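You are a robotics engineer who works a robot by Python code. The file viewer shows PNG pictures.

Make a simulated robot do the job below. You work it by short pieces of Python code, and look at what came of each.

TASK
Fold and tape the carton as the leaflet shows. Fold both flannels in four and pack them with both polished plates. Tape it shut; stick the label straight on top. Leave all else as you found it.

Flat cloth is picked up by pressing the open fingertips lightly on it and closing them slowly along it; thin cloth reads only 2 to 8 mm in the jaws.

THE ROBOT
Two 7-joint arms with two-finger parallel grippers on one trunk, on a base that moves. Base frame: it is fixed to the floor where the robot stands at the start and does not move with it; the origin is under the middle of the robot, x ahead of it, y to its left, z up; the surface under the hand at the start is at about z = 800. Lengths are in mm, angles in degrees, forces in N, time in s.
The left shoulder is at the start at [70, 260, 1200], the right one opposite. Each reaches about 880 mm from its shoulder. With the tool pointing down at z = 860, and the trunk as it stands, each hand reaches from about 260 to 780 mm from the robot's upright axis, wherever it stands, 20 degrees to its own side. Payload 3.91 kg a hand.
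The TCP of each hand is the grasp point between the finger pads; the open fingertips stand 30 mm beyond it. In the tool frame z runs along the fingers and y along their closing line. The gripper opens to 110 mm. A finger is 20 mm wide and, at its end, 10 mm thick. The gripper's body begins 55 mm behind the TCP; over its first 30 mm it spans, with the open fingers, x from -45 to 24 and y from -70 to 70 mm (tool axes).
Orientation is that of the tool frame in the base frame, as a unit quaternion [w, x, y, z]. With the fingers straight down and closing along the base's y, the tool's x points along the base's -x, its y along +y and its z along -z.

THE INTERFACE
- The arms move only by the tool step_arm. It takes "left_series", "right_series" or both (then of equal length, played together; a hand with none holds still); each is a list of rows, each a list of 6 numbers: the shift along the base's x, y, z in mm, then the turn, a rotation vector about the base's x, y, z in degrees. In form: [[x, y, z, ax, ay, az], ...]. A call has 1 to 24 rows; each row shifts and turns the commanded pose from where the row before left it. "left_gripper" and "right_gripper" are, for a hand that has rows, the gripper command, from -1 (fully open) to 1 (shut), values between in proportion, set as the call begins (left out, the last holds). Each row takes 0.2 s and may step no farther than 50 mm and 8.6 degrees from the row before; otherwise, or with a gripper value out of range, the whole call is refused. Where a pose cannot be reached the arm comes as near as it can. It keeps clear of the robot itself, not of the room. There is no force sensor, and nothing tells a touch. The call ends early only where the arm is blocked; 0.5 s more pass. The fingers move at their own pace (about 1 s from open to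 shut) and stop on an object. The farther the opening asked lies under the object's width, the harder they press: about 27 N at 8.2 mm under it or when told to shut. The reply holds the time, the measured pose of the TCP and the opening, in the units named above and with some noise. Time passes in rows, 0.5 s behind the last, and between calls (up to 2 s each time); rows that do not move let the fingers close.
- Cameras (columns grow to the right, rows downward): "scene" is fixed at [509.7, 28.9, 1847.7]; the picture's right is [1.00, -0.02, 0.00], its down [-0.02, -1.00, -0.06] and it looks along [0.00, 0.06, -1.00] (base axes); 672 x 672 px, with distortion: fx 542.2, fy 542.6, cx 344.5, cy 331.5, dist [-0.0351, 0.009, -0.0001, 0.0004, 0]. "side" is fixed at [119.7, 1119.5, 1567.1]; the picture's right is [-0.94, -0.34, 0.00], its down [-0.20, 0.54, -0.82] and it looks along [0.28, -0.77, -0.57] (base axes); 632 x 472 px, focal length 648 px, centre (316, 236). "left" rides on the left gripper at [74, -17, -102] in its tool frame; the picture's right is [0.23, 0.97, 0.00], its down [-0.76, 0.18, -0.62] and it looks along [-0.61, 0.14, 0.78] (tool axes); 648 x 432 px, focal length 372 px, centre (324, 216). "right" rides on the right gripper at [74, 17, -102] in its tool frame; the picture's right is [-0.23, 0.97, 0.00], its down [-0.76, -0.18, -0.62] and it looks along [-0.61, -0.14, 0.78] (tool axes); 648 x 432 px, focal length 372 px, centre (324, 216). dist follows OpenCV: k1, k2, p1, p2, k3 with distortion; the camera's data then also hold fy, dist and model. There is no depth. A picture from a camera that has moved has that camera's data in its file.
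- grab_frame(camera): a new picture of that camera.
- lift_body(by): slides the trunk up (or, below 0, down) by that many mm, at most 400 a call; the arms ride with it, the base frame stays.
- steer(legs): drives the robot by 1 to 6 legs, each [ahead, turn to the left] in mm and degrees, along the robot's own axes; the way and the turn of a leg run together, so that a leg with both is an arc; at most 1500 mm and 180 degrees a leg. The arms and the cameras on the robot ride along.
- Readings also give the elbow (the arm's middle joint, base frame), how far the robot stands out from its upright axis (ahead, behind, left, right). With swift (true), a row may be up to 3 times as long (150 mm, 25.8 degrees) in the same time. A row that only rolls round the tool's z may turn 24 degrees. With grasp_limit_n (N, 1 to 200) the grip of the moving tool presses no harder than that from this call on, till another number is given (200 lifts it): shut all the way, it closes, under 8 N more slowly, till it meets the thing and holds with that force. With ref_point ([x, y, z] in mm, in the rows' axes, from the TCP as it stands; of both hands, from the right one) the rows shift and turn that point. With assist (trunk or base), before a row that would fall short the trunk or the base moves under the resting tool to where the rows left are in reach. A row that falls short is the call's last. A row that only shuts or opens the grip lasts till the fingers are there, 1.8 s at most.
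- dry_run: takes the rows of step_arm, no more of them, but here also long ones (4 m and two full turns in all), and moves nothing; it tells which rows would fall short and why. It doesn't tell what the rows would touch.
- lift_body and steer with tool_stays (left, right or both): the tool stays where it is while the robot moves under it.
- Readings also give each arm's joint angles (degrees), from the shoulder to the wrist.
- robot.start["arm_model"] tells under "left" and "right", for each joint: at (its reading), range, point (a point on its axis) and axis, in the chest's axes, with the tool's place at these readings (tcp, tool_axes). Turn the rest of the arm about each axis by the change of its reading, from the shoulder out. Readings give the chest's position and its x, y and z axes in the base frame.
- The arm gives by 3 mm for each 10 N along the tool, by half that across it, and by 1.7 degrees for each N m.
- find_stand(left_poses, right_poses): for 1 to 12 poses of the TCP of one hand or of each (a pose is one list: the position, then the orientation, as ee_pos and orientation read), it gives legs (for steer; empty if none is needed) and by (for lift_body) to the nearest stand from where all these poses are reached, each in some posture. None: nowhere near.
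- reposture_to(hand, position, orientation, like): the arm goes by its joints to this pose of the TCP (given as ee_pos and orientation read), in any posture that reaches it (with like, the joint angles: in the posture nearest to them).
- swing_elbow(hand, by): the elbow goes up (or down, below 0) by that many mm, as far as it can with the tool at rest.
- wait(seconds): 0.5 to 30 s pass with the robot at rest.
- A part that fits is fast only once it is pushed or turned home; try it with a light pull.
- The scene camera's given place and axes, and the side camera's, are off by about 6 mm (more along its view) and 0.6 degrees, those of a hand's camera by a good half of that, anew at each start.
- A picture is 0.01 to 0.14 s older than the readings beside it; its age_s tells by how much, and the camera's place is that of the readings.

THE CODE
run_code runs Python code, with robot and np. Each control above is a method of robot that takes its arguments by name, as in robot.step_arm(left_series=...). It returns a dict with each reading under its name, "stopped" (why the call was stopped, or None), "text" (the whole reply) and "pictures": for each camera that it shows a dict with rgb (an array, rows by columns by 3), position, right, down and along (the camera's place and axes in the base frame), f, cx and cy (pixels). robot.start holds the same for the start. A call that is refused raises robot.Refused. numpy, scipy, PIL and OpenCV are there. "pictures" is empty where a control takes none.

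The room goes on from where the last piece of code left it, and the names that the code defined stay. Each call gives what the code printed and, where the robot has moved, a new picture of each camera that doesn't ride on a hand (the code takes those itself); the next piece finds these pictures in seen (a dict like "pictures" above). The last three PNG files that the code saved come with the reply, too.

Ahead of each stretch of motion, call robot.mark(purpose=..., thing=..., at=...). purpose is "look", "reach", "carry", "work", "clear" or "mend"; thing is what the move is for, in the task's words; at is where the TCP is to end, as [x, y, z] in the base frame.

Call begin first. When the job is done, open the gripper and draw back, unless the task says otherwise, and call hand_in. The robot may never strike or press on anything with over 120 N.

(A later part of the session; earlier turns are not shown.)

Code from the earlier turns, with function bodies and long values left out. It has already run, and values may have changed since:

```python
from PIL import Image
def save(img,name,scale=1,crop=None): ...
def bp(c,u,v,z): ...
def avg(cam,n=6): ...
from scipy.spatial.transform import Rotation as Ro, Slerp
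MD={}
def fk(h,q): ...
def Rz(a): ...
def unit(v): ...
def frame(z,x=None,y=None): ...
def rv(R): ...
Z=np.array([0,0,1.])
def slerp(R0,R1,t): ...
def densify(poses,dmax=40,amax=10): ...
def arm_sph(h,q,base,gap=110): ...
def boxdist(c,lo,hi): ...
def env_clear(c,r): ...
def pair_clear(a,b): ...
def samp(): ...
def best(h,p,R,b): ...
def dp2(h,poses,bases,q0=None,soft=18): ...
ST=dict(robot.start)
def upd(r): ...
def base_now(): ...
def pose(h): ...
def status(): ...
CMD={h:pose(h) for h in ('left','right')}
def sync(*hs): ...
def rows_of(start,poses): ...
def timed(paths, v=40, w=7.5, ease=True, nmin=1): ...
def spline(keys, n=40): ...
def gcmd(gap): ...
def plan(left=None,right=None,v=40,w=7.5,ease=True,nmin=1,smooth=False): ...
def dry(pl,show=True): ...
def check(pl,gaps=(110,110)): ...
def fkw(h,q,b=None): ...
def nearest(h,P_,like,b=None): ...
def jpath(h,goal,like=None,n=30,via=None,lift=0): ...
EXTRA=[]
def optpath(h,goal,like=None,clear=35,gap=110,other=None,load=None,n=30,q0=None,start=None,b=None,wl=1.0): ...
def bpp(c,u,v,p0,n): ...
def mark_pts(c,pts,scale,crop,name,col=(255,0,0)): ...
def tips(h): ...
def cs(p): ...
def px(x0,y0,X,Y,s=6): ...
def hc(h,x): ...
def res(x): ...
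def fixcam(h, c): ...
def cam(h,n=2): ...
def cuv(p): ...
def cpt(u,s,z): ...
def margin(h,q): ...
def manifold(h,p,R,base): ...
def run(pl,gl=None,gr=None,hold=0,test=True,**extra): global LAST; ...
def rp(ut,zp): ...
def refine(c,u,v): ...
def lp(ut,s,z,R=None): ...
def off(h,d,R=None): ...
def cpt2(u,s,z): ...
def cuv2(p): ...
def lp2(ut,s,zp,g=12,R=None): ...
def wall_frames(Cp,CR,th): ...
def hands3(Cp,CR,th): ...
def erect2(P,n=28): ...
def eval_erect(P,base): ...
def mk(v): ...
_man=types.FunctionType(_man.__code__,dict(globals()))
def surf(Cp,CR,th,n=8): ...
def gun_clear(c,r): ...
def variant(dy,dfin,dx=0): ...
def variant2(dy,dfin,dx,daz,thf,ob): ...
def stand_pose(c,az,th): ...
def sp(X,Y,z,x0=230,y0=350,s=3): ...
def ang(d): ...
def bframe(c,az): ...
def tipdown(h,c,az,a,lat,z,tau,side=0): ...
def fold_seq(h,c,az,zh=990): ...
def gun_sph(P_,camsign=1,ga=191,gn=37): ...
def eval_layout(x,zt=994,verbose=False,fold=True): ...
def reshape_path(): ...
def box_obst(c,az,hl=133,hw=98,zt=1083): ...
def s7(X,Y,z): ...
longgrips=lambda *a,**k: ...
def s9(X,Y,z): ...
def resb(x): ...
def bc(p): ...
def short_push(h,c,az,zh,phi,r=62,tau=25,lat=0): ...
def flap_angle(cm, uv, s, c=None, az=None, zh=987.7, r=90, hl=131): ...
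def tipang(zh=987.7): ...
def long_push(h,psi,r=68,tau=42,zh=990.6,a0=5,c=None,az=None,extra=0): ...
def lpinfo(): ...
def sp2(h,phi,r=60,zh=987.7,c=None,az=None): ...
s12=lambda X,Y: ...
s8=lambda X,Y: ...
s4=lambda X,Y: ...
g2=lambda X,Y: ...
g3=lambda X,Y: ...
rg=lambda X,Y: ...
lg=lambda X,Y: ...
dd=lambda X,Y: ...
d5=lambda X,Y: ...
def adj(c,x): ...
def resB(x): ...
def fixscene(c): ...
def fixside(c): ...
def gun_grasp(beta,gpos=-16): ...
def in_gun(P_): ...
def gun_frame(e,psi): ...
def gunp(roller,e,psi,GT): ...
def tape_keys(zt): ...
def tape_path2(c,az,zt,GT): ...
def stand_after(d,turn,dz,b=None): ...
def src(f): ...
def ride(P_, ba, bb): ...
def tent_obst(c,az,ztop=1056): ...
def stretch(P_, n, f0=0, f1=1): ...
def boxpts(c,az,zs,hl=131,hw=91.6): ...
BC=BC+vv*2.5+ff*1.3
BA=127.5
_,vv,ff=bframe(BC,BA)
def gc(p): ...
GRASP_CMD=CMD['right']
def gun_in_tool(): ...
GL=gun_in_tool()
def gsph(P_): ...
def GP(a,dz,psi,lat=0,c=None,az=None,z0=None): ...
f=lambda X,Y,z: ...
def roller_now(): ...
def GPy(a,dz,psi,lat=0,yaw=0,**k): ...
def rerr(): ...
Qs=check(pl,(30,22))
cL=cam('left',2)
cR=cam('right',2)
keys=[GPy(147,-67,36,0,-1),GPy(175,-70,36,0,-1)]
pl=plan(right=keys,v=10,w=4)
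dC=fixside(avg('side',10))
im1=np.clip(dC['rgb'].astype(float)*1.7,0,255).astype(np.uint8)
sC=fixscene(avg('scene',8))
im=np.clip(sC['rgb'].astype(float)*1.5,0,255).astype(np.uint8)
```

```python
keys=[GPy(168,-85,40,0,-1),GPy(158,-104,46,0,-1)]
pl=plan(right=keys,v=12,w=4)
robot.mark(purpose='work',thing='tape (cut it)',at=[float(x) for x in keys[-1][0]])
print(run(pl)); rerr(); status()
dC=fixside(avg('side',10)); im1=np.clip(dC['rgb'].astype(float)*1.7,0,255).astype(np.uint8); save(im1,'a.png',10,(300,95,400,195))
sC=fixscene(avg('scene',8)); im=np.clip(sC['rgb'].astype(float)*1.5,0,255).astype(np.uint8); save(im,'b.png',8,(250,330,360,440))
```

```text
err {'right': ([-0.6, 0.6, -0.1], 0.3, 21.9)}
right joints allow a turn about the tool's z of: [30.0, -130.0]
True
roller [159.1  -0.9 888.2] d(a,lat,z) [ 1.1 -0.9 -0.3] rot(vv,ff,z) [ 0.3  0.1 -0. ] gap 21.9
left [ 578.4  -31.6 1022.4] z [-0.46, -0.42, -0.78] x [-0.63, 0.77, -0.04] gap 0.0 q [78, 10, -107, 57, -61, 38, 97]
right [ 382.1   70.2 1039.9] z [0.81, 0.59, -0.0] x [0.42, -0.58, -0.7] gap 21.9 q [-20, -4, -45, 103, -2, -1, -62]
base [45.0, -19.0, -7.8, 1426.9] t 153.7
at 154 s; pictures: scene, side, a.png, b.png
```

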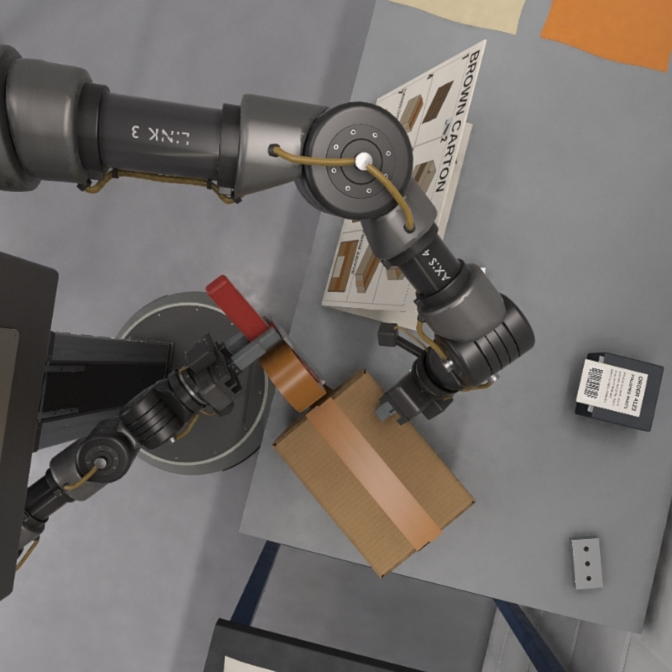

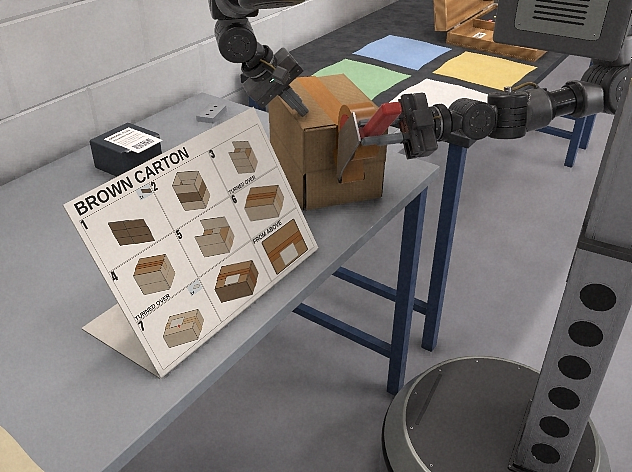

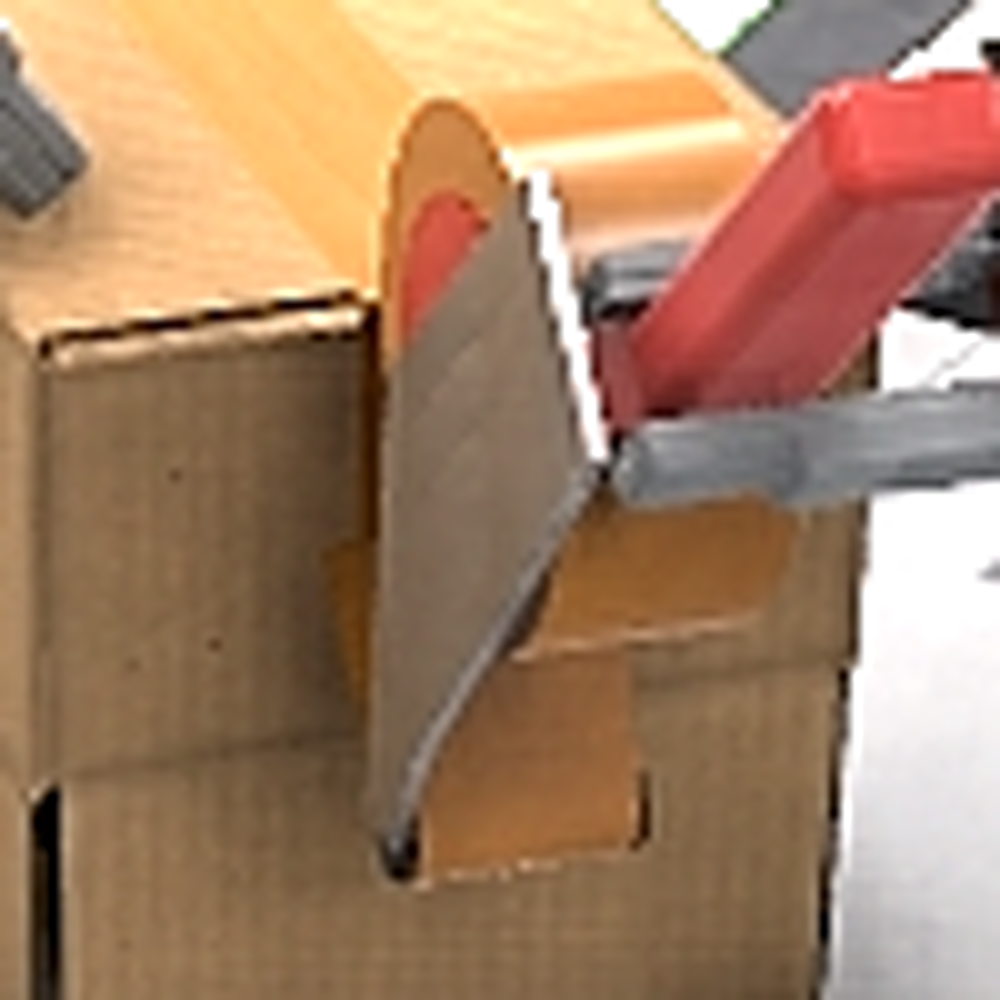

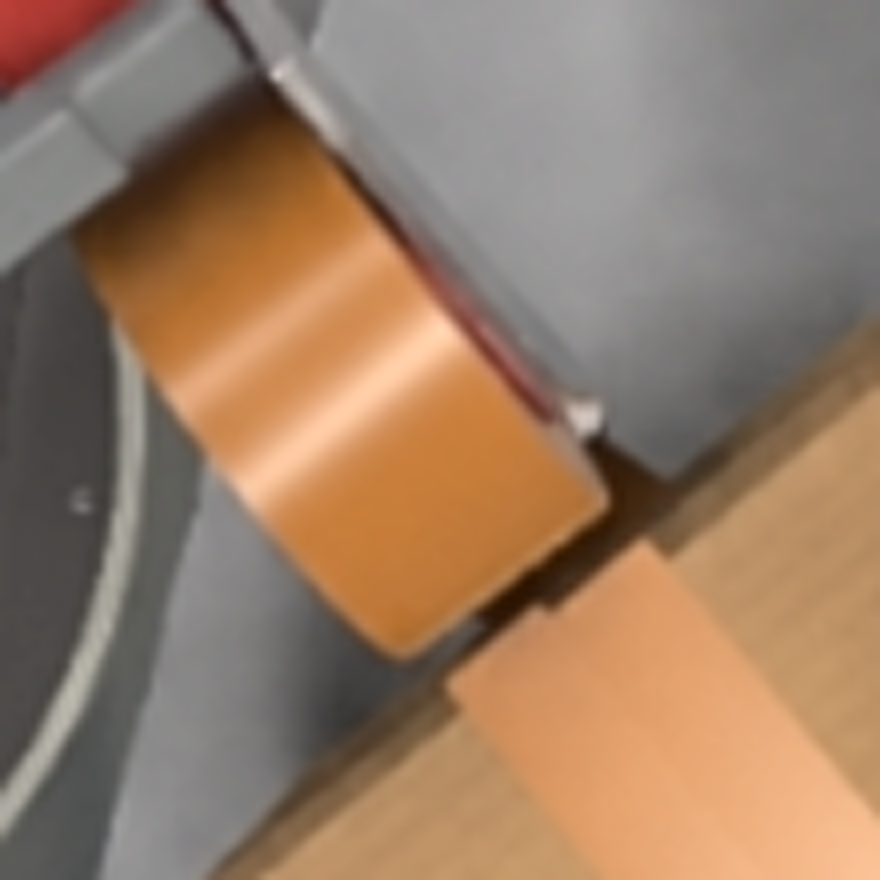

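```python
keys=[GPy(149,-110,49,0,-1),GPy(142,-113,50,0,-1)]
pl=plan(right=keys,v=8,w=4)
robot.mark(purpose='work',thing='tape (cut it)',at=[float(x) for x in keys[-1][0]])
print(run(pl)); rerr(); status()
dC=fixside(avg('side',10)); im1=np.clip(dC['rgb'].astype(float)*1.7,0,255).astype(np.uint8); save(im1,'a.png',10,(300,95,400,195))
sC=fixscene(avg('scene',8)); im=np.clip(sC['rgb'].astype(float)*1.5,0,255).astype(np.uint8); save(im,'b.png',8,(250,330,360,440))
```

```text
err {'right': ([-0.9, 1.2, -0.7], 0.3, 21.9)}
right joints allow a turn about the tool's z of: [40.0, -130.0]
True
roller [143.8  -0.5 878.5] d(a,lat,z) [ 1.8 -0.5 -1. ] rot(vv,ff,z) [0.2 0.1 0. ] gap 21.9
left [ 578.4  -31.6 1022.4] z [-0.46, -0.42, -0.78] x [-0.63, 0.77, -0.04] gap 0.0 q [78, 10, -107, 57, -61, 38, 97]
right [ 385.4   66.4 1022.7] z [0.8, 0.59, -0.0] x [0.45, -0.61, -0.65] gap 21.9 q [-18, -3, -45, 100, -1, 2, -64]
base [45.1, -19.0, -7.8, 1426.9] t 155.0
at 155 s; pictures: scene, side, a.png, b.png
```

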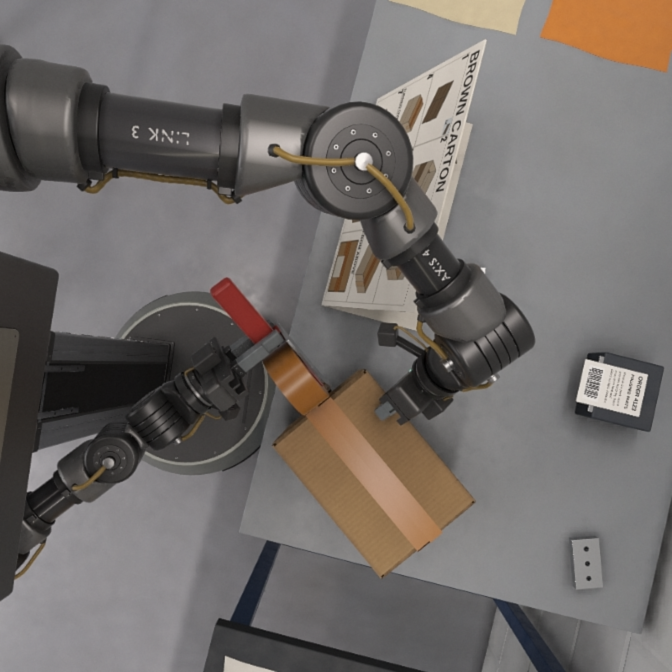

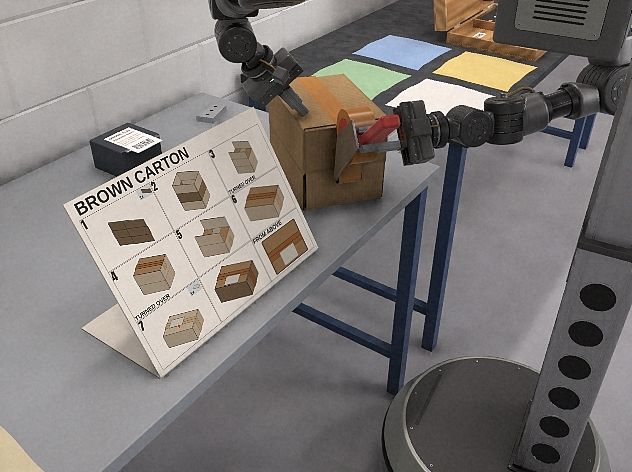

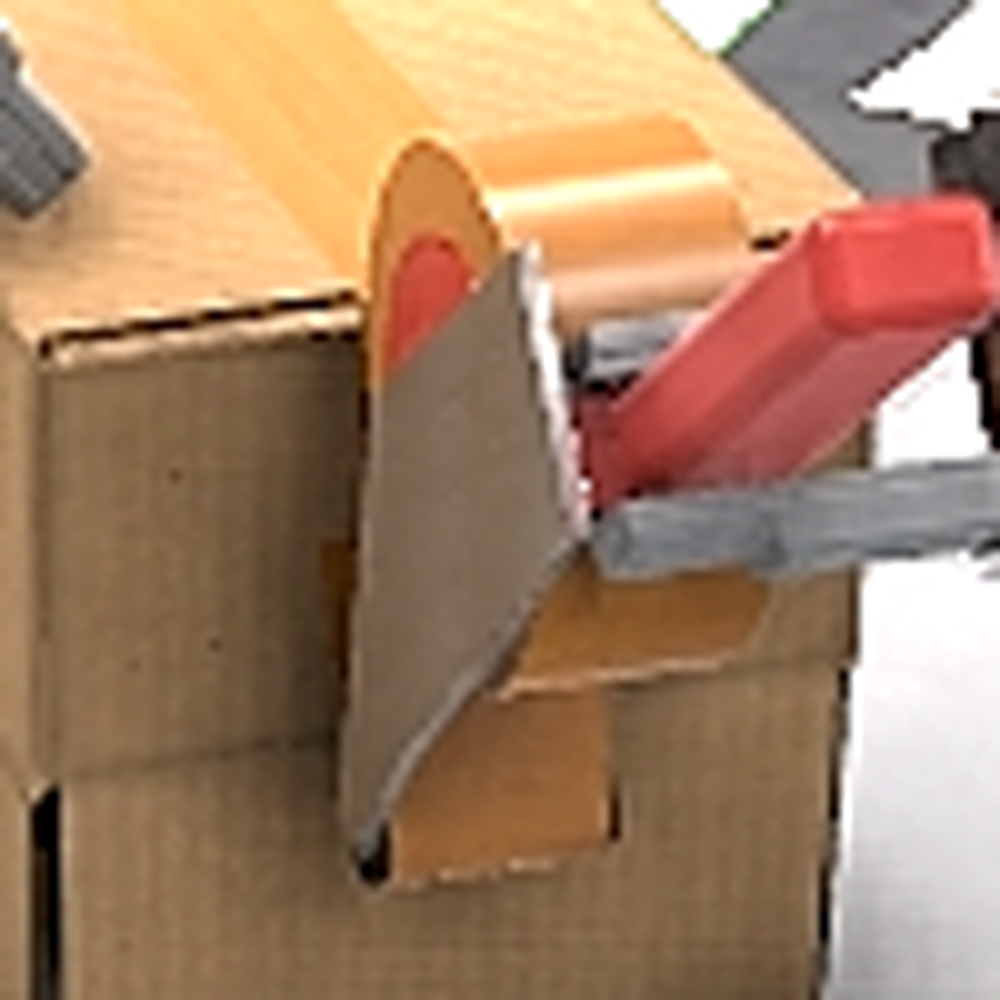

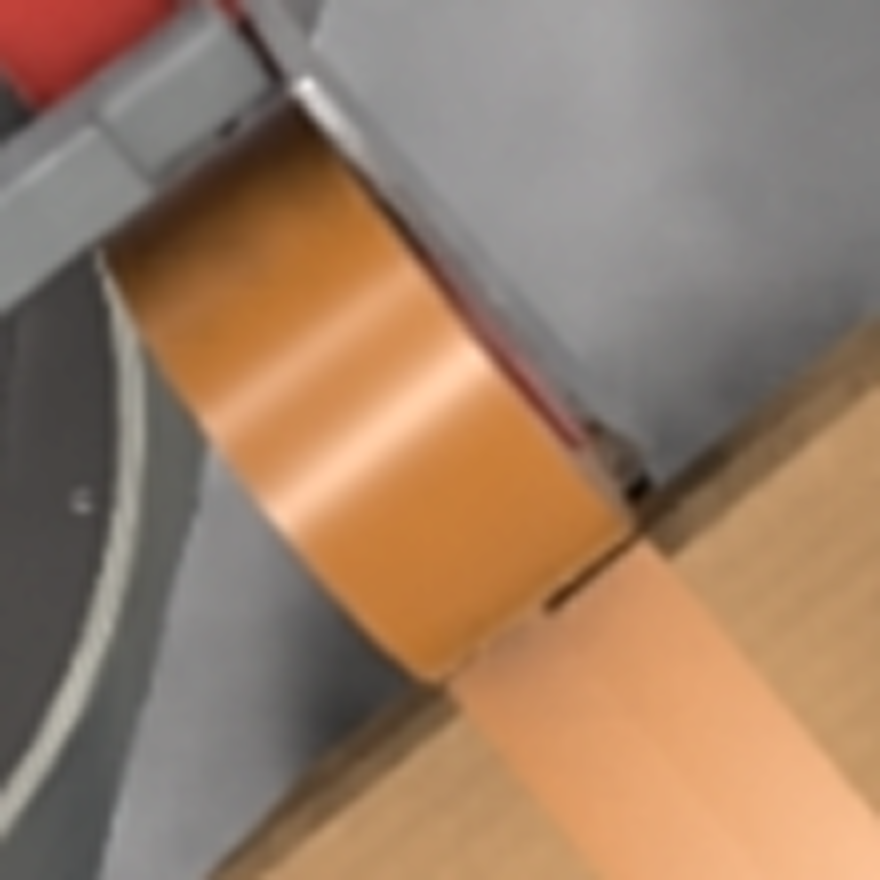

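```python
keys=[GPy(165,-108,44,0,-1),GPy(205,-85,26,0,-1),GPy(245,-62,8,0,-1)]
pl=plan(right=keys,v=20,w=6); dry(pl)
B2=box_obst(BC-vv*4.5,BA,hl=132.6,hw=92,zt=993)
print([round(B2(*gsph(P_))) for P_ in pl['right']],[round(env_clear(*gsph(P_))['leaflet']) for P_ in pl['right']])
robot.mark(purpose='work',thing='tape (cut it)',at=[float(x) for x in keys[-1][0]])
print(run(pl)); rerr(); status()
dC=fixside(avg('side',10)); im1=np.clip(dC['rgb'].astype(float)*1.7,0,255).astype(np.uint8); save(im1,'a.png',8,(295,85,420,210))
sC=fixscene(avg('scene',8)); im=np.clip(sC['rgb'].astype(float)*1.5,0,255).astype(np.uint8); save(im,'b.png',6,(210,290,360,440))
```

```text
every row is in reach
[5, 12, 14, 19, 23, 26, 30, 33] [118, 114, 108, 104, 102, 102, 105, 107]
err {'right': ([-1.3, 0.7, 0.1], 0.3, 21.9)}
right joints allow a turn about the tool's z of: [10.0, -150.0]
True
roller [245.5  -0.8 930.6] d(a,lat,z) [ 0.5 -0.8  0.1] rot(vv,ff,z) [ 0.1 -0.3  0.2] gap 21.9
left [ 578.4  -31.6 1022.3] z [-0.46, -0.42, -0.78] x [-0.63, 0.77, -0.04] gap 0.0 q [78, 10, -107, 57, -61, 38, 97]
right [ 397.1   46.7 1114.1] z [0.8, 0.59, -0.0] x [0.08, -0.11, -0.99] gap 21.9 q [-22, -6, -40, 117, -8, -16, -24]
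base [45.1, -19.0, -7.8, 1426.9] t 157.0
at 157 s; pictures: scene, side, a.png, b.png
```

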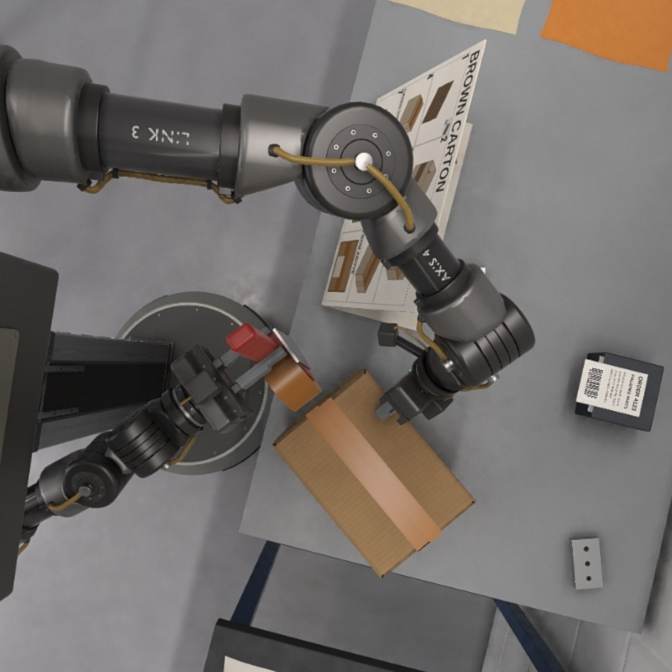

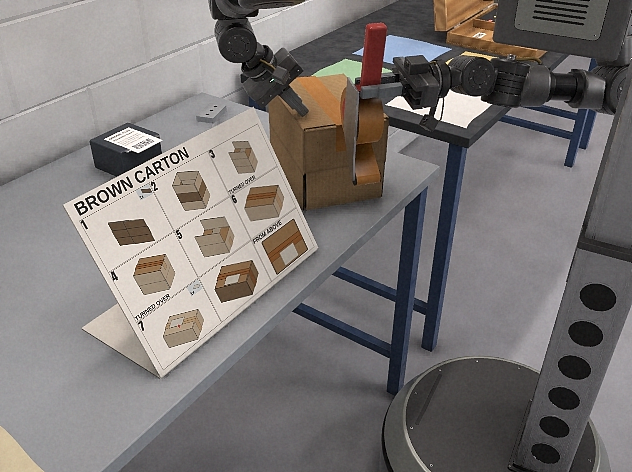

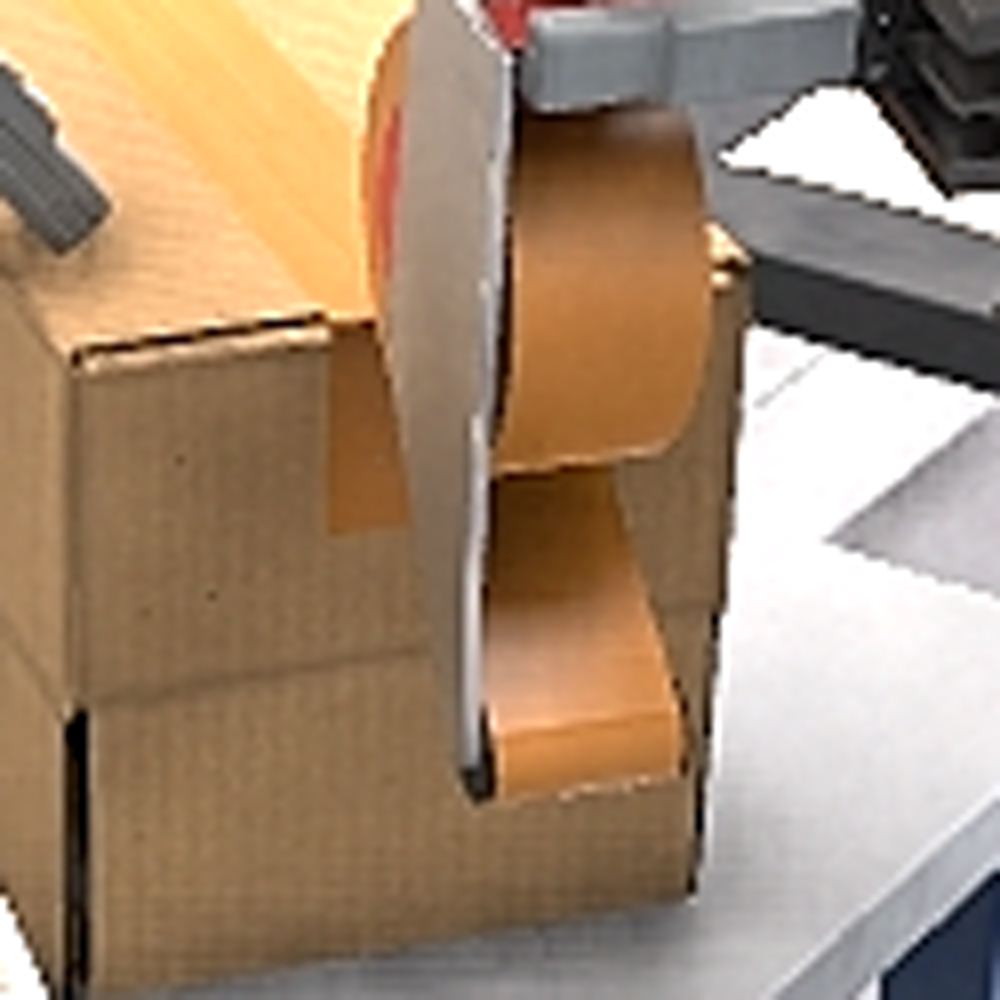

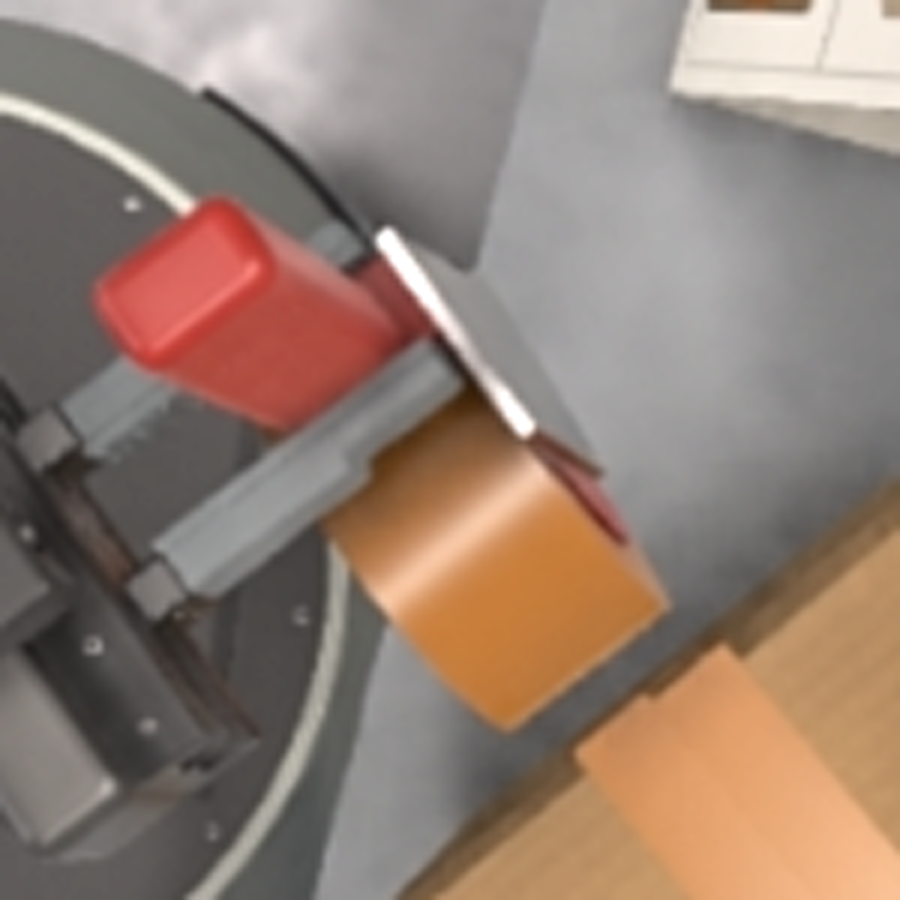

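```python
sD=fixscene(avg('scene',8))
save(sD,'a.png',4,(260,350,500,600))
a=mark_pts(sD,boxpts(BC-vv*4.5,BA,[990.6],132.6),4,(260,350,500,600),'a.png')
print(MD['right'].keys()); 
p,R,ps,axs=fk('right',np.zeros(7)+[0,0,0,2,0,0,0]); print(p.round(),np.array(ps).round(),np.array(axs).round(2))
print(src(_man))
```

```text
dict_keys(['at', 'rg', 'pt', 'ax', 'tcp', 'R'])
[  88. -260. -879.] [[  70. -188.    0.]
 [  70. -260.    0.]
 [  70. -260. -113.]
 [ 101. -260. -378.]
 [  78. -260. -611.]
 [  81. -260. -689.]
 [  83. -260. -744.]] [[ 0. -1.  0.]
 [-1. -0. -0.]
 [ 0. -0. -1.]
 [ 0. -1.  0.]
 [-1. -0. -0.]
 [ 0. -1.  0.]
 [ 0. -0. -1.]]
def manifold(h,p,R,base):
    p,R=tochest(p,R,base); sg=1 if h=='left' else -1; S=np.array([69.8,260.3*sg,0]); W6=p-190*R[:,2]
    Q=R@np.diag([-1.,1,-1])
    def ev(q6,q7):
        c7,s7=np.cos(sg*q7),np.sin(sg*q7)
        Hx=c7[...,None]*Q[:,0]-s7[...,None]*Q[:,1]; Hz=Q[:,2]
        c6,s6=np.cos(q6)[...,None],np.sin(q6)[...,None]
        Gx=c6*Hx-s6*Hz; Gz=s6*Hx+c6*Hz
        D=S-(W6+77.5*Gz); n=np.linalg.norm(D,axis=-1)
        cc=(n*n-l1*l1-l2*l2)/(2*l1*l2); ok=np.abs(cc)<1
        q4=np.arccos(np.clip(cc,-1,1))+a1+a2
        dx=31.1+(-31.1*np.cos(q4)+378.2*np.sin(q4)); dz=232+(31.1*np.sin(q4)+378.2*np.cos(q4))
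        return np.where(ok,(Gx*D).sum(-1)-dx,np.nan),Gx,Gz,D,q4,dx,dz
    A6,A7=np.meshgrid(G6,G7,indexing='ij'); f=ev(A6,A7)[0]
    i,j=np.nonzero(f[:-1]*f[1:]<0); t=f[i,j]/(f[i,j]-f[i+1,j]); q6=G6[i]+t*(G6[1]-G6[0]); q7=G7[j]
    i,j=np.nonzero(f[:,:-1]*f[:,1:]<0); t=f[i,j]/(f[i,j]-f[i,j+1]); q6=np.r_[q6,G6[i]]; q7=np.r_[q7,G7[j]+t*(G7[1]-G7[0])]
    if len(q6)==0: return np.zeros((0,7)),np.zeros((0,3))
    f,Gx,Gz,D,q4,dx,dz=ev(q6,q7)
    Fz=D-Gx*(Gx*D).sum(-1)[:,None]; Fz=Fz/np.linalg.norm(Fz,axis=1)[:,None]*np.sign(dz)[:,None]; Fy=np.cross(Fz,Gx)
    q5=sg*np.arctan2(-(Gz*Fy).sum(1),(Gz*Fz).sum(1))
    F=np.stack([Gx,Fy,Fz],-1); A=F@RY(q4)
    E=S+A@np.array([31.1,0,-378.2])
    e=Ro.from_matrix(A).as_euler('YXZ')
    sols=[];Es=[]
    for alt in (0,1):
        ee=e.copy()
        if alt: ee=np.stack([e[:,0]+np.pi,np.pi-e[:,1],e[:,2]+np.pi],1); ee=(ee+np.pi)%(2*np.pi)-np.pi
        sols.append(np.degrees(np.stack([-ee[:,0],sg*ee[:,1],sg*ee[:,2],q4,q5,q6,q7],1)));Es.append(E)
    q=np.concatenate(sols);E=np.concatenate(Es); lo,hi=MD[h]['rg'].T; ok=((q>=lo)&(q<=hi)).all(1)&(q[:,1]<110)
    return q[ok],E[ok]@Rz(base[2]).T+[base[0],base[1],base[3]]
at 157 s; pictures: a.png
```

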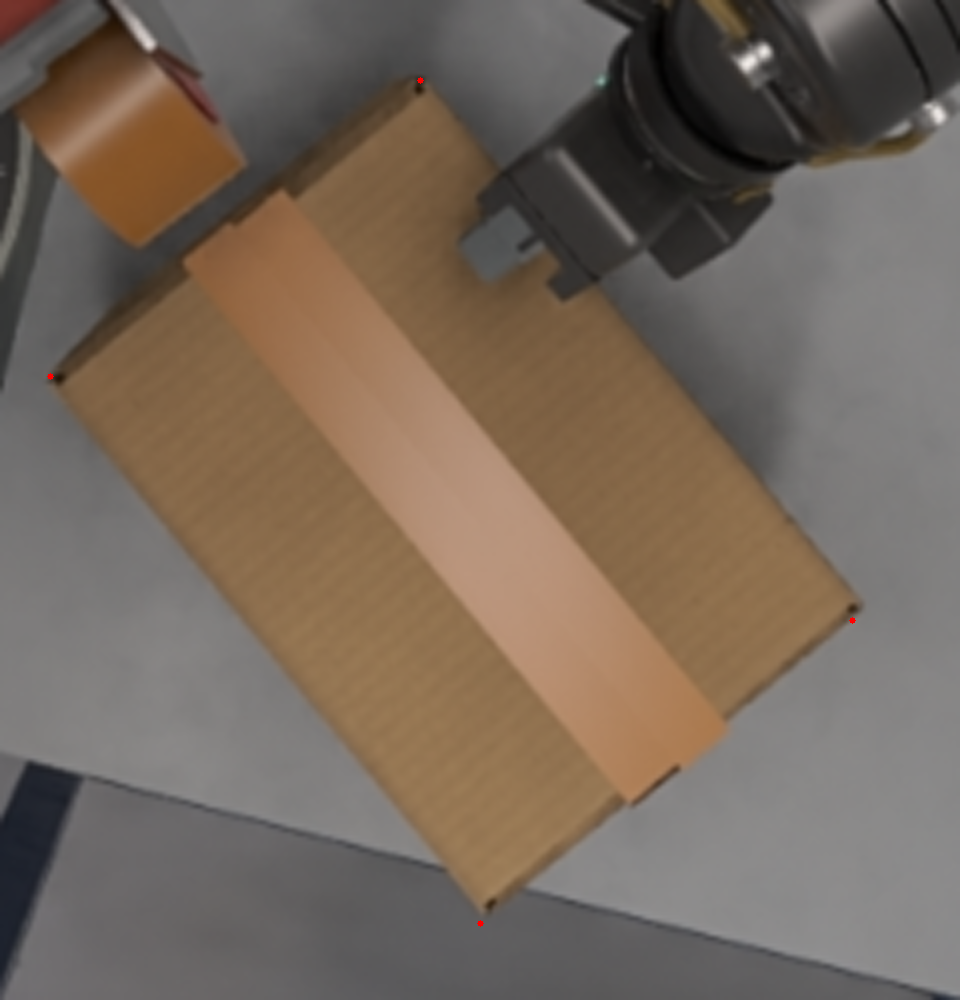

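```python
C4=np.array([bp(sD,*px(260,350,X,Y,4),989) for X,Y in [(420,74),(862,606),(486,913),(52,376)]])
print([bc(p).round(1) for p in C4])
BC=np.r_[C4.mean(0)[:2],0]; d=(C4[0]-C4[1]+C4[3]-C4[2]); BA=float(np.degrees(np.arctan2(d[1],d[0]))); _,vv,ff=bframe(BC,BA); print(BC,BA,[bc(p).round(1) for p in C4])
def chest_clear(c,r,b):
    l=(c-np.array([b[0],b[1],b[3]]))@Rz(b[2])
    return (boxdist(l,np.array([-150,-150,-178]),np.array([132,150,100]))-r).min()
def axrot(ax,deg): return Ro.from_rotvec(unit(ax)*np.radians(deg)).as_matrix()
def flip_pose(h,c,az,zax,roll,hl=132.6,tilt=0,xs=-1,yaw=0):
    # hand pressing on the end wall; xs=-1: camera below at roll 0. tilt>0: fingers point down at the END (roll 180)
    c,v,f=bframe(c,az); s=1 if h=='left' else -1
    z=-s*v*np.cos(np.radians(tilt))+Z*np.sin(np.radians(tilt)); R=frame(z,x=xs*Z)
    tip=s*v*(hl+10*np.sin(np.radians(abs(tilt)))); A=axrot(v,roll)
    return (c+Z*zax+A@(tip-30*R[:,2]),A@R)
def flip_seq(c,az,sgn,tilts=(0,0),xs=(-1,-1),n=7,c2=None,az2=None):
    c2=c if c2 is None else c2; az2=az if az2 is None else az2
    ks=[(c,az,920,0)]+[(c+(c2-c)*t,az+(az2-az)*t,972,sgn*180*t) for t in np.linspace(0,1,n)]+[(c2,az2,873,sgn*180)]
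    return ks,{h:[flip_pose(h,*k,tilt=tilts[i],xs=xs[i]) for k in ks] for i,h in enumerate(('left','right'))}
BOXP=np.array([[a,l,z] for a in(-132,0,132) for l in (-92,92) for z in(-120,-25,72)],float)
def eval_flip(b,sgn,tilts=(0,0),xs=(-1,-1),verbose=False,c=None,az=None):
    c=BC if c is None else c; az=BA if az is None else az
    ks,S=flip_seq(c,az,sgn,tilts,xs); tot=0; info={}
    for h in S:
        Q,cst=dp2(h,S[h],b)
        if Q is None: return 1e6+cst,None
        m=margin(h,Q).min(); mn={}
        for q in Q:
            s=arm_sph(h,q,b,70); d=env_clear(*s); d['gun']=gun_clear(*s); d['chest']=chest_clear(s[0][:-3],s[1][:-3],b)
            for k,v in d.items(): mn[k]=min(mn.get(k,1e9),round(v))
        tot+=max(0,15-m)**2*5+sum(max(0,20-v)**2 for v in mn.values())+max(0,25-Q[:,3].min())**2*3; info[h]=(round(m),{k:v for k,v in mn.items() if v<60},Q[0].round().astype(int).tolist(),Q[-1].round().astype(int).tolist())
    cb=1e9
    for cc,aa,zz,ro in ks:
        _,v,f=bframe(cc,aa); P=cc+Z*zz+(BOXP[:,:1]*v+BOXP[:,1:2]*f+BOXP[:,2:]*Z)@axrot(v,ro).T; cb=min(cb,chest_clear(P,0,b))
    info['box-chest']=round(cb); tot+=max(0,35-cb)**2
    return tot,info
import time
t0=time.time()
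for st in [(82,35),(82,25),(82,45),(60,20),(90,15)]:
  for dz in (-200,-280,-360):
    b=stand_after(*st,dz); best_=None
    for sgn in (1,-1):
        r=eval_flip(b,sgn,(10,10))
        if best_ is None or r[0]<best_[0][0]: best_=(r,sgn)
    print(st,dz,best_[1],round(best_[0][0]),best_[0][1])
print(time.time()-t0)
```

```text
[array([130. ,  92.9, 989. ]), array([-135.7,   98. ,  989. ]), array([-135.9,  -87.9,  989. ]), array([127.9, -91.2, 989. ])]
[ 553.1 -134.5    0. ] 128.41090711502258 [array([132. ,  92.1, 989. ]), array([-133.7,   92.9,  989. ]), array([-131. ,  -92.9,  989. ]), array([132.8, -92.1, 989. ])]
(82, 35) -200 -1 1920 {'left': (8, {'table': 1, 'leaflet': 38}, [-4, 4, -43, 108, -35, 0, 8], [10, 13, -62, 114, -20, -22, -160]), 'right': (5, {'table': -1, 'gun': 2}, [60, 67, -113, 64, -18, 110, 20], [45, 67, -105, 60, 62, 100, -89]), 'box-chest': 85}
(82, 35) -280 -1 1105693 None
(82, 35) -360 -1 1042911 None
(82, 25) -200 1 2423 {'left': (2, {'table': 1, 'leaflet': 49, 'chest': 45}, [44, 18, -124, 113, 55, -3, 28], [-11, 4, -31, 119, -41, -25, -170]), 'right': (5, {'table': -1, 'gun': 2}, [54, 55, -98, 58, 7, 110, 56], [78, 43, -138, 53, -57, 102, 160]), 'box-chest': 68}
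(82, 25) -280 -1 1056495 None
(82, 25) -360 -1 1166254 None
(82, 45) -200 -1 1733 {'left': (16, {'table': 1, 'leaflet': 38}, [11, 6, -65, 103, -21, 4, 16], [50, 5, -117, 107, 21, -19, -136]), 'right': (4, {'table': -1, 'gun': 2}, [16, 79, -71, 67, -3, 111, 32], [0, 71, -54, 60, 69, 109, -80]), 'box-chest': 95}
(82, 45) -280 -1 1599 {'left': (15, {'table': 1, 'leaflet': 38, 'chest': 51}, [34, 9, -91, 115, 8, -8, 32], [54, 6, -109, 119, 13, -29, -132]), 'right': (5, {'table': -1, 'gun': 2}, [32, 90, -81, 80, -18, 109, 24], [41, 88, -104, 77, 62, 96, -92]), 'box-chest': 90}
(82, 45) -360 -1 1050468 None
(60, 20) -200 -1 1058641 None
(60, 20) -280 -1 1047254 None
(60, 20) -360 -1 1254096 None
(90, 15) -200 -1 1058060 None
(90, 15) -280 -1 1254862 None
(90, 15) -360 1 2000000 None
0.6674075126647949
at 157 s; pictures: none, as the robot has not moved
```

```python
res_=[]
t0=time.time()
for st in [(82,35),(75,28),(70,20),(40,35),(40,25),(60,45)]:
  for dz in (-100,-150,-200,-250):
    b=stand_after(*st,dz)
    qg_,_=manifold('right',*GRASP_CMD,b); mg=margin('right',qg_[qg_[:,6]>0]).max() if len(qg_) and (qg_[:,6]>0).any() else -1
    for az in (112,117,122):
      for sgn in (1,-1):
        for xs in [(-1,-1),(1,-1),(-1,1),(1,1)]:
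          r=eval_flip(b,sgn,(3,3),xs,az=az)
          if r[1]: res_.append((r[0],st,dz,az,sgn,xs,round(mg),r[1]))
print(time.time()-t0,len(res_))
res_.sort(key=lambda a:a[0])
for az in (112,117,122):
    for r in [x for x in res_ if x[3]==az and x[6]>8][:4]: print(r)
```

```text
26.330467700958252 532
(np.float64(1009.4857596050514), (70, 20), -200, 112, -1, (-1, -1), 18, {'left': (21, {'table': 15, 'leaflet': -11}, [3, 9, -22, 110, -56, 0, 22], [23, 29, -66, 109, -14, 4, -148]), 'right': (14, {'table': 16}, [63, 57, -99, 66, -59, 92, -4], [59, 60, -111, 70, 11, 86, -128]), 'box-chest': 146})
(np.float64(1015.8866199513811), (70, 20), -150, 112, -1, (-1, -1), 30, {'left': (15, {'table': 15, 'leaflet': -11}, [1, 4, -16, 100, -64, 2, 11], [17, 25, -59, 99, -21, 11, -156]), 'right': (14, {'table': 15}, [63, 49, -111, 54, -57, 101, -12], [53, 54, -106, 59, 1, 90, -140]), 'box-chest': 159})
(1022, (82, 35), -150, 112, -1, (-1, -1), 10, {'left': (20, {'table': 14, 'leaflet': -11}, [15, 7, -46, 92, -48, 10, 16], [53, 11, -121, 89, 25, 14, -128]), 'right': (15, {'table': 15}, [39, 71, -89, 66, -56, 97, -16], [21, 72, -81, 68, 15, 88, -136]), 'box-chest': 113})
(np.float64(1029.6879482846982), (40, 25), -200, 112, -1, (-1, -1), 23, {'left': (21, {'table': 15, 'leaflet': -11}, [12, 7, -29, 101, -54, 2, 22], [44, 25, -94, 100, 5, 9, -136]), 'right': (13, {'table': 16}, [66, 58, -108, 60, -61, 100, -11], [55, 63, -102, 66, -4, 89, -140]), 'box-chest': 165})
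(np.float64(313.9127804226711), (40, 25), -250, 117, -1, (-1, -1), 11, {'left': (20, {'table': 15, 'leaflet': 5}, [10, 8, -31, 114, -49, -7, 30], [26, 23, -63, 112, -18, -5, -144]), 'right': (13, {'table': 14}, [78, 58, -117, 64, -57, 102, -4], [67, 64, -111, 69, 1, 92, -132]), 'box-chest': 144})
(np.float64(319.34686916090277), (40, 35), -150, 117, -1, (-1, -1), 22, {'left': (19, {'table': 14, 'leaflet': 5}, [16, 5, -47, 90, -42, 9, 16], [54, 8, -124, 86, 31, 10, -124]), 'right': (13, {'table': 14}, [46, 67, -97, 58, -24, 102, 16], [28, 62, -82, 51, 29, 101, -116]), 'box-chest': 144})
(np.float64(328.25), (75, 28), -150, 117, -1, (-1, -1), 18, {'left': (15, {'table': 14, 'leaflet': 5}, [3, 6, -32, 100, -50, 2, 12], [25, 22, -78, 98, -7, 8, -152]), 'right': (12, {'table': 14}, [61, 58, -114, 58, -48, 102, -8], [48, 61, -105, 60, 5, 93, -140]), 'box-chest': 126})
(np.float64(334.25028691409125), (70, 20), -150, 117, -1, (-1, -1), 30, {'left': (16, {'table': 15, 'leaflet': 5}, [-4, 4, -17, 105, -58, 0, 9], [16, 27, -66, 103, -10, 6, -156]), 'right': (12, {'table': 14}, [64, 47, -115, 52, -40, 103, 4], [53, 49, -108, 51, 14, 96, -128]), 'box-chest': 149})
(np.float64(83.73680347138325), (40, 25), -250, 122, -1, (-1, -1), 11, {'left': (16, {'table': 15, 'leaflet': 21}, [6, 8, -34, 118, -41, -12, 27], [6, 9, -34, 115, -43, -14, -156]), 'right': (13, {'table': 14, 'gun': 35}, [76, 59, -115, 65, -29, 102, 24], [56, 58, -101, 59, 38, 101, -96]), 'box-chest': 135})
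(np.float64(116.93627350779434), (75, 28), -150, 122, -1, (-1, -1), 18, {'left': (20, {'table': 15, 'leaflet': 21}, [-1, 8, -35, 104, -42, 0, 10], [32, 22, -97, 101, 15, 2, -148]), 'right': (12, {'table': 14, 'gun': 35}, [61, 57, -115, 58, -27, 103, 12], [45, 56, -102, 51, 26, 101, -120]), 'box-chest': 116})
(np.float64(127.93427833892076), (82, 35), -150, 122, -1, (-1, -1), 10, {'left': (15, {'table': 15, 'leaflet': 21}, [2, 4, -40, 100, -44, 0, 10], [27, 17, -87, 98, 0, 4, -152]), 'right': (11, {'table': 14, 'gun': 35}, [51, 69, -106, 64, -20, 101, 16], [25, 62, -82, 52, 45, 104, -104]), 'box-chest': 95})
(np.float64(197.0000000000007), (40, 25), -200, 122, -1, (-1, -1), 23, {'left': (22, {'table': 14, 'leaflet': 21}, [5, 10, -37, 111, -37, -5, 20], [28, 24, -80, 108, 2, -4, -148]), 'right': (10, {'table': 14, 'gun': 35}, [68, 55, -114, 56, -23, 105, 24], [52, 53, -100, 49, 29, 104, -108]), 'box-chest': 146})
at 157 s; pictures: none, as the robot has not moved
```

```python
b0=base_now(); b1=stand_after(82,35,0); print(b1)
FAZ=123.5
EXTRA[:]=[box_obst(BC,BA,133,93,993),lambda c,r: chest_clear(np.r_[c[:28],c[32:]],np.r_[r[:28],r[32:]],base_now())]
print(len(arm_sph('right',np.zeros(7),b0)[1]))
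pre1=(GRASP_CMD[0]+np.array([8,-3,72]),GRASP_CMD[1]); pre0=ride(pre1,b0,b1)
qg=nearest('right',pre0,np.array([38,37,0,33,-69,-60,160.]),b0); print(qg.round())
mid=GPy(215,45,0,-15,0)
Lpre1=flip_pose('left',BC,FAZ,1070,0,hl=165,tilt=3); Lpre0=ride(Lpre1,b0,b1); print(Lpre0[0].round())
qm=nearest('right',mid,np.array(ST['right_joint angles']),b0); print(qm.round())
PR=optpath('right',pre0,like=qg,gap=22,clear=45,load=GL,q0=qm,start=mid)
PR=densify([CMD['right'],GPy(243,-10,4,-5,0),mid],30,5)[1:]+PR
print(np.array([np.r_[P_[0],gsph(P_)[0][0]] for P_ in PR[::3]]).round())
print([round(EXTRA[0](*gsph(P_))) for P_ in PR])
```

```text
(np.float64(124.68072805955373), np.float64(-5.420628634793516), np.float64(27.183482129740526), 1426.9)
32
[ 36.  34.  10.  35. -64. -68. 156.]
[ 327. -175. 1068.]
[-10.  -2. -38. 135. -11. -39.   0.]
[[ 402.   37. 1139.  399.   57.  956.]
 [ 417.    3. 1200.  405.   34. 1019.]
 [ 446.  -51. 1218.  489.  -80. 1041.]
 [ 476. -116. 1208.  556. -202. 1066.]
 [ 498. -184. 1185.  568. -300. 1060.]
 [ 515. -252. 1151.  538. -382. 1023.]
 [ 525. -319. 1109.  476. -433.  973.]
 [ 530. -387. 1060.  410. -439.  931.]
 [ 528. -460. 1008.  383. -410.  906.]
 [ 517. -538.  958.  429. -390.  894.]
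 [ 498. -612.  922.  531. -434.  891.]
 [ 482. -655.  909.  628. -544.  899.]]
[42, 59, 71, 71, 73, 30, 35, 44, 52, 58, 59, 56, 49, 43, 49, 66, 71, 71, 73, 77, 83, 91, 102, 122, 147, 160, 164, 146, 128, 120, 126, 154, 196, 236]
at 157 s; pictures: none, as the robot has not moved
```

```python
def between(A,B,t,dp=(0,0,0)): return (A[0]+(B[0]-A[0])*t+np.array(dp,float),slerp(A[1],B[1],t))
k1=GPy(238,20,2,-5,0); k2=GPy(150,62,-12,-25,0); k3=GPy(-30,62,-35,-70,0)
k4=between(k3,pre0,0.45,(25,0,25))
keysR=[k1,k2,k3,k4,pre0]
def pathlen_resample(P_,n,v=40,w=7.5):
    seg=[max(np.linalg.norm(b[0]-a[0])/v,np.degrees(np.linalg.norm(rv(b[1]@a[1].T)))/w,1e-6) for a,b in zip(P_[:-1],P_[1:])]
    cum=np.r_[0,np.cumsum(seg)]; out=[]
    for t in np.linspace(0,cum[-1],n+1):
        i=min(np.searchsorted(cum,t-1e-9,side='right')-1,len(P_)-2); i=max(i,0); out.append(between(P_[i],P_[i+1],min(1,(t-cum[i])/seg[i])))
    return out,cum[-1]
def both(KL,KR,fl=(0,1),fr=(0,1),v=42,w=7.8,smooth=True):
    # each hand follows its own keys (start excluded) within its own time window
    out={};T=0;D={}
    for h,K,f in (('left',KL,fl),('right',KR,fr)):
        if K is None: continue
        P_=[CMD[h]]+list(K); P_=spline(P_,60) if smooth and len(P_)>2 else P_
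        D[h],L=pathlen_resample(P_,120,v,w); T=max(T,(L+1.2)/(f[1]-f[0]))
    N=int(np.ceil(T))
    for h,f in (('left',fl),('right',fr)):
        if h not in D: continue
        n=(f[1]-f[0])*N; e=min(1.2/n,0.5); P_=[]
        for k in range(1,N+1):
            u=np.clip((k/N-f[0])/(f[1]-f[0]),0,1)
            s=(u*u/(2*e) if u<e else (u-e/2) if u<1-e else 1-e-(1-u)**2/(2*e))/(1-e)
            x=s*120;i=min(int(x),119); P_.append(between(D[h][i],D[h][i+1],x-i))
        out[h]=P_
    return out
def clear_report(pl,Qs,gaps,load=None,b=None):
    b=b or base_now()
    for h in pl:
        print(h,[round(min([f(*arm_sph(h,q,b,gaps[0 if h=='left' else 1])) for f in EXTRA])) for q in Qs[h]])
    if load is not None:
        print('load',[round(min([EXTRA[0](*load(P_))]+list(env_clear(*load(P_)).values())+[pair_clear(load(P_),arm_sph('left',q,b,gaps[0]))])) for P_,q in zip(pl['right'],Qs['left'])])
L0=CMD['left']; L1=(L0[0]+Z*55+ff*30,L0[1])
L2=(np.array([520.,20,1150]),slerp(L0[1],Lpre0[1],0.35)); L3=(np.array([400.,-70,1125]),slerp(L0[1],Lpre0[1],0.75))
pl=both([L1,L2,L3,Lpre0],keysR,fl=(0.25,1),fr=(0,1)); Qs=check(pl,(70,22)); clear_report(pl,Qs,(70,22),gsph); dry(pl)
```

```text
right infeasible
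Traceback (most recent call last):
  File "code137", line 36, in <module>
    pl=both([L1,L2,L3,Lpre0],keysR,fl=(0.25,1),fr=(0,1)); Qs=check(pl,(70,22)); clear_report(pl,Qs,(70,22),gsph); dry(pl)
                                                                                ~~~~~~~~~~~~^^^^^^^^^^^^^^^^^^^^
  File "code137", line 31, in clear_report
    print(h,[round(min([f(*arm_sph(h,q,b,gaps[0 if h=='left' else 1])) for f in EXTRA])) for q in Qs[h]])
                                                                                                  ~~^^^
TypeError: 'NoneType' object is not subscriptable
at 157 s; pictures: none, as the robot has not moved
```

```python
for P_ in pl['right']:
    q,E=manifold('right',*P_,b0)
    print(P_[0].round(),P_[1][:,2].round(2),P_[1][:,0].round(2),len(q),(q[margin('right',q).argmax()].round().astype(int).tolist(),round(margin('right',q).max())) if len(q) else None)
```

```text
[ 399.   45. 1131.] [0.8 0.6 0. ] [ 0.1 -0.1 -1. ] 9 ([21, 10, -98, 118, 57, -24, -8], 26)
[ 404.   35. 1170.] [ 0.8  0.6 -0. ] [ 0.  -0.1 -1. ] 5 ([24, 11, -97, 125, 58, -30, -9], 19)
[ 417.   11. 1200.] [0.8 0.6 0. ] [-0.  0. -1.] 0 None
[ 437.  -23. 1213.] [ 0.8  0.6 -0. ] [-0.1  0.1 -1. ] 3 ([15, 17, -71, 134, 30, -38, 8], 10)
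[ 457.  -58. 1220.] [ 0.8  0.6 -0. ] [-0.1  0.1 -1. ] 4 ([3, 13, -41, 135, -6, -38, 24], 9)
[ 477.  -94. 1223.] [ 0.8  0.6 -0. ] [-0.1  0.2 -1. ] 3 ([34, 33, -82, 134, 33, -35, 36], 10)
[ 499. -129. 1221.] [ 0.8  0.6 -0. ] [-0.2  0.2 -1. ] 0 None
[ 521. -163. 1216.] [ 0.8  0.6 -0. ] [-0.2  0.3 -0.9] 5 ([64, 43, -115, 128, 48, -26, 64], 16)
[ 544. -197. 1210.] [ 0.8  0.6 -0. ] [-0.2  0.3 -0.9] 8 ([70, 45, -121, 123, 48, -20, 76], 21)
[ 564. -232. 1203.] [ 0.8  0.6 -0. ] [-0.3  0.4 -0.9] 14 ([10, 11, 5, 117, -55, -15, 64], 27)
[ 582. -268. 1194.] [ 0.8  0.6 -0. ] [-0.3  0.4 -0.9] 18 ([12, 18, 2, 111, -50, -9, 68], 33)
[ 591. -306. 1183.] [ 0.8  0.6 -0. ] [-0.3  0.5 -0.8] 24 ([13, 25, 0, 106, -46, -2, 73], 38)
[ 592. -331. 1174.] [ 0.8  0.6 -0. ] [-0.4  0.5 -0.8] 22 ([11, 27, 0, 107, -42, -5, 79], 37)
[ 590. -349. 1165.] [ 0.9  0.5 -0.1] [-0.4  0.6 -0.7] 22 ([10, 27, 2, 108, -41, -10, 84], 36)
[ 588. -367. 1156.] [ 0.9  0.4 -0.1] [-0.4  0.7 -0.6] 21 ([8, 24, 6, 109, -44, -16, 88], 35)
[ 586. -384. 1145.] [ 0.9  0.3 -0.2] [-0.4  0.7 -0.6] 22 ([8, 21, 11, 110, -48, -22, 91], 34)
[ 583. -400. 1134.] [ 0.9  0.2 -0.3] [-0.4  0.8 -0.5] 22 ([8, 20, 13, 111, -49, -28, 96], 33)
[ 579. -417. 1121.] [ 0.9  0.2 -0.3] [-0.3  0.8 -0.4] 23 ([7, 23, 10, 111, -46, -32, 103], 33)
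[ 575. -434. 1108.] [ 0.9  0.1 -0.4] [-0.3  0.9 -0.4] 24 ([7, 22, 12, 111, -48, -38, 108], 33)
[ 571. -452. 1094.] [ 0.9  0.1 -0.5] [-0.2  0.9 -0.3] 27 ([7, 23, 12, 110, -49, -42, 114], 34)
[ 566. -470. 1081.] [ 0.8  0.  -0.6] [-0.2  1.  -0.2] 38 ([8, 28, 8, 108, -48, -46, 124], 36)
[ 562. -487. 1068.] [ 0.8 -0.  -0.6] [-0.1  1.  -0.2] 39 ([10, 34, 2, 107, -48, -48, 136], 36)
[ 557. -503. 1055.] [ 0.7 -0.1 -0.7] [-0.   1.  -0.1] 43 ([12, 34, 4, 104, -55, -51, 144], 28)
[ 550. -520. 1040.] [ 0.7 -0.1 -0.8] [ 0.1  1.  -0.1] 49 ([14, 32, 7, 100, -63, -55, 150], 21)
[ 543. -538. 1025.] [ 0.6 -0.1 -0.8] [ 0.1  1.  -0.1] 59 ([87, 59, -128, 100, -21, -30, -152], 19)
[ 535. -555. 1009.] [ 0.5 -0.1 -0.9] [ 0.2  1.  -0. ] 93 ([82, 60, -119, 95, -29, -26, -148], 24)
[ 526. -573.  992.] [ 0.4 -0.1 -0.9] [0.3 0.9 0. ] 109 ([79, 59, -115, 90, -35, -21, -144], 28)
[ 517. -591.  974.] [ 0.3 -0.1 -0.9] [0.4 0.9 0. ] 131 ([77, 58, -115, 83, -39, -14, -140], 32)
[ 507. -610.  956.] [ 0.2 -0.1 -1. ] [0.5 0.9 0. ] 139 ([76, 55, -114, 75, -42, -7, -137], 33)
[ 497. -629.  936.] [ 0.1 -0.1 -1. ] [0.6 0.8 0. ] 145 ([73, 53, -112, 65, -46, 0, -137], 35)
[ 486. -647.  917.] [ 0. -0. -1.] [0.6 0.8 0. ] 149 ([70, 48, -114, 53, -48, 10, -137], 33)
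[ 482. -655.  909.] [ 0.  0. -1.] [0.7 0.8 0. ] 150 ([38, 16, 28, 45, 50, -82, 42], 32)
at 157 s; pictures: none, as the robot has not moved
```

```python
k1=GPy(232,5,10,5,0); k2=GPy(165,48,8,10,0); k3=GPy(10,48,0,0,0); k4=GPy(-130,42,-30,-45,0)
q4=nearest('right',k4,np.array([20,30,-20,90,-25,5,65.]),b0); print(q4.round())
P2=optpath('right',pre0,like=qg,gap=22,clear=40,load=GL,q0=q4,start=k4,n=13)
keysR=[k1,k2,k3,k4]+[P2[3],P2[7],pre0]
L0=CMD['left']; L1=(L0[0]+Z*50+ff*40,L0[1])
L2=(np.array([560.,70,1175]),slerp(L0[1],Lpre0[1],0.2)); L3=(np.array([420.,-30,1150]),slerp(L0[1],Lpre0[1],0.7))
pl=both([L1,L2,L3,Lpre0],keysR,fl=(0.0,1),fr=(0,1)); Qs=check(pl,(70,22)); 
if Qs: clear_report(pl,Qs,(70,22),gsph); print(Qs['right'][::2].round().astype(int)); print(Qs['left'][::3].round().astype(int))
dry(pl)
```

```text
[ 28.  37. -21.  85. -31.  14.  72.]
right infeasible
every row is in reach
at 157 s; pictures: scene, side
```

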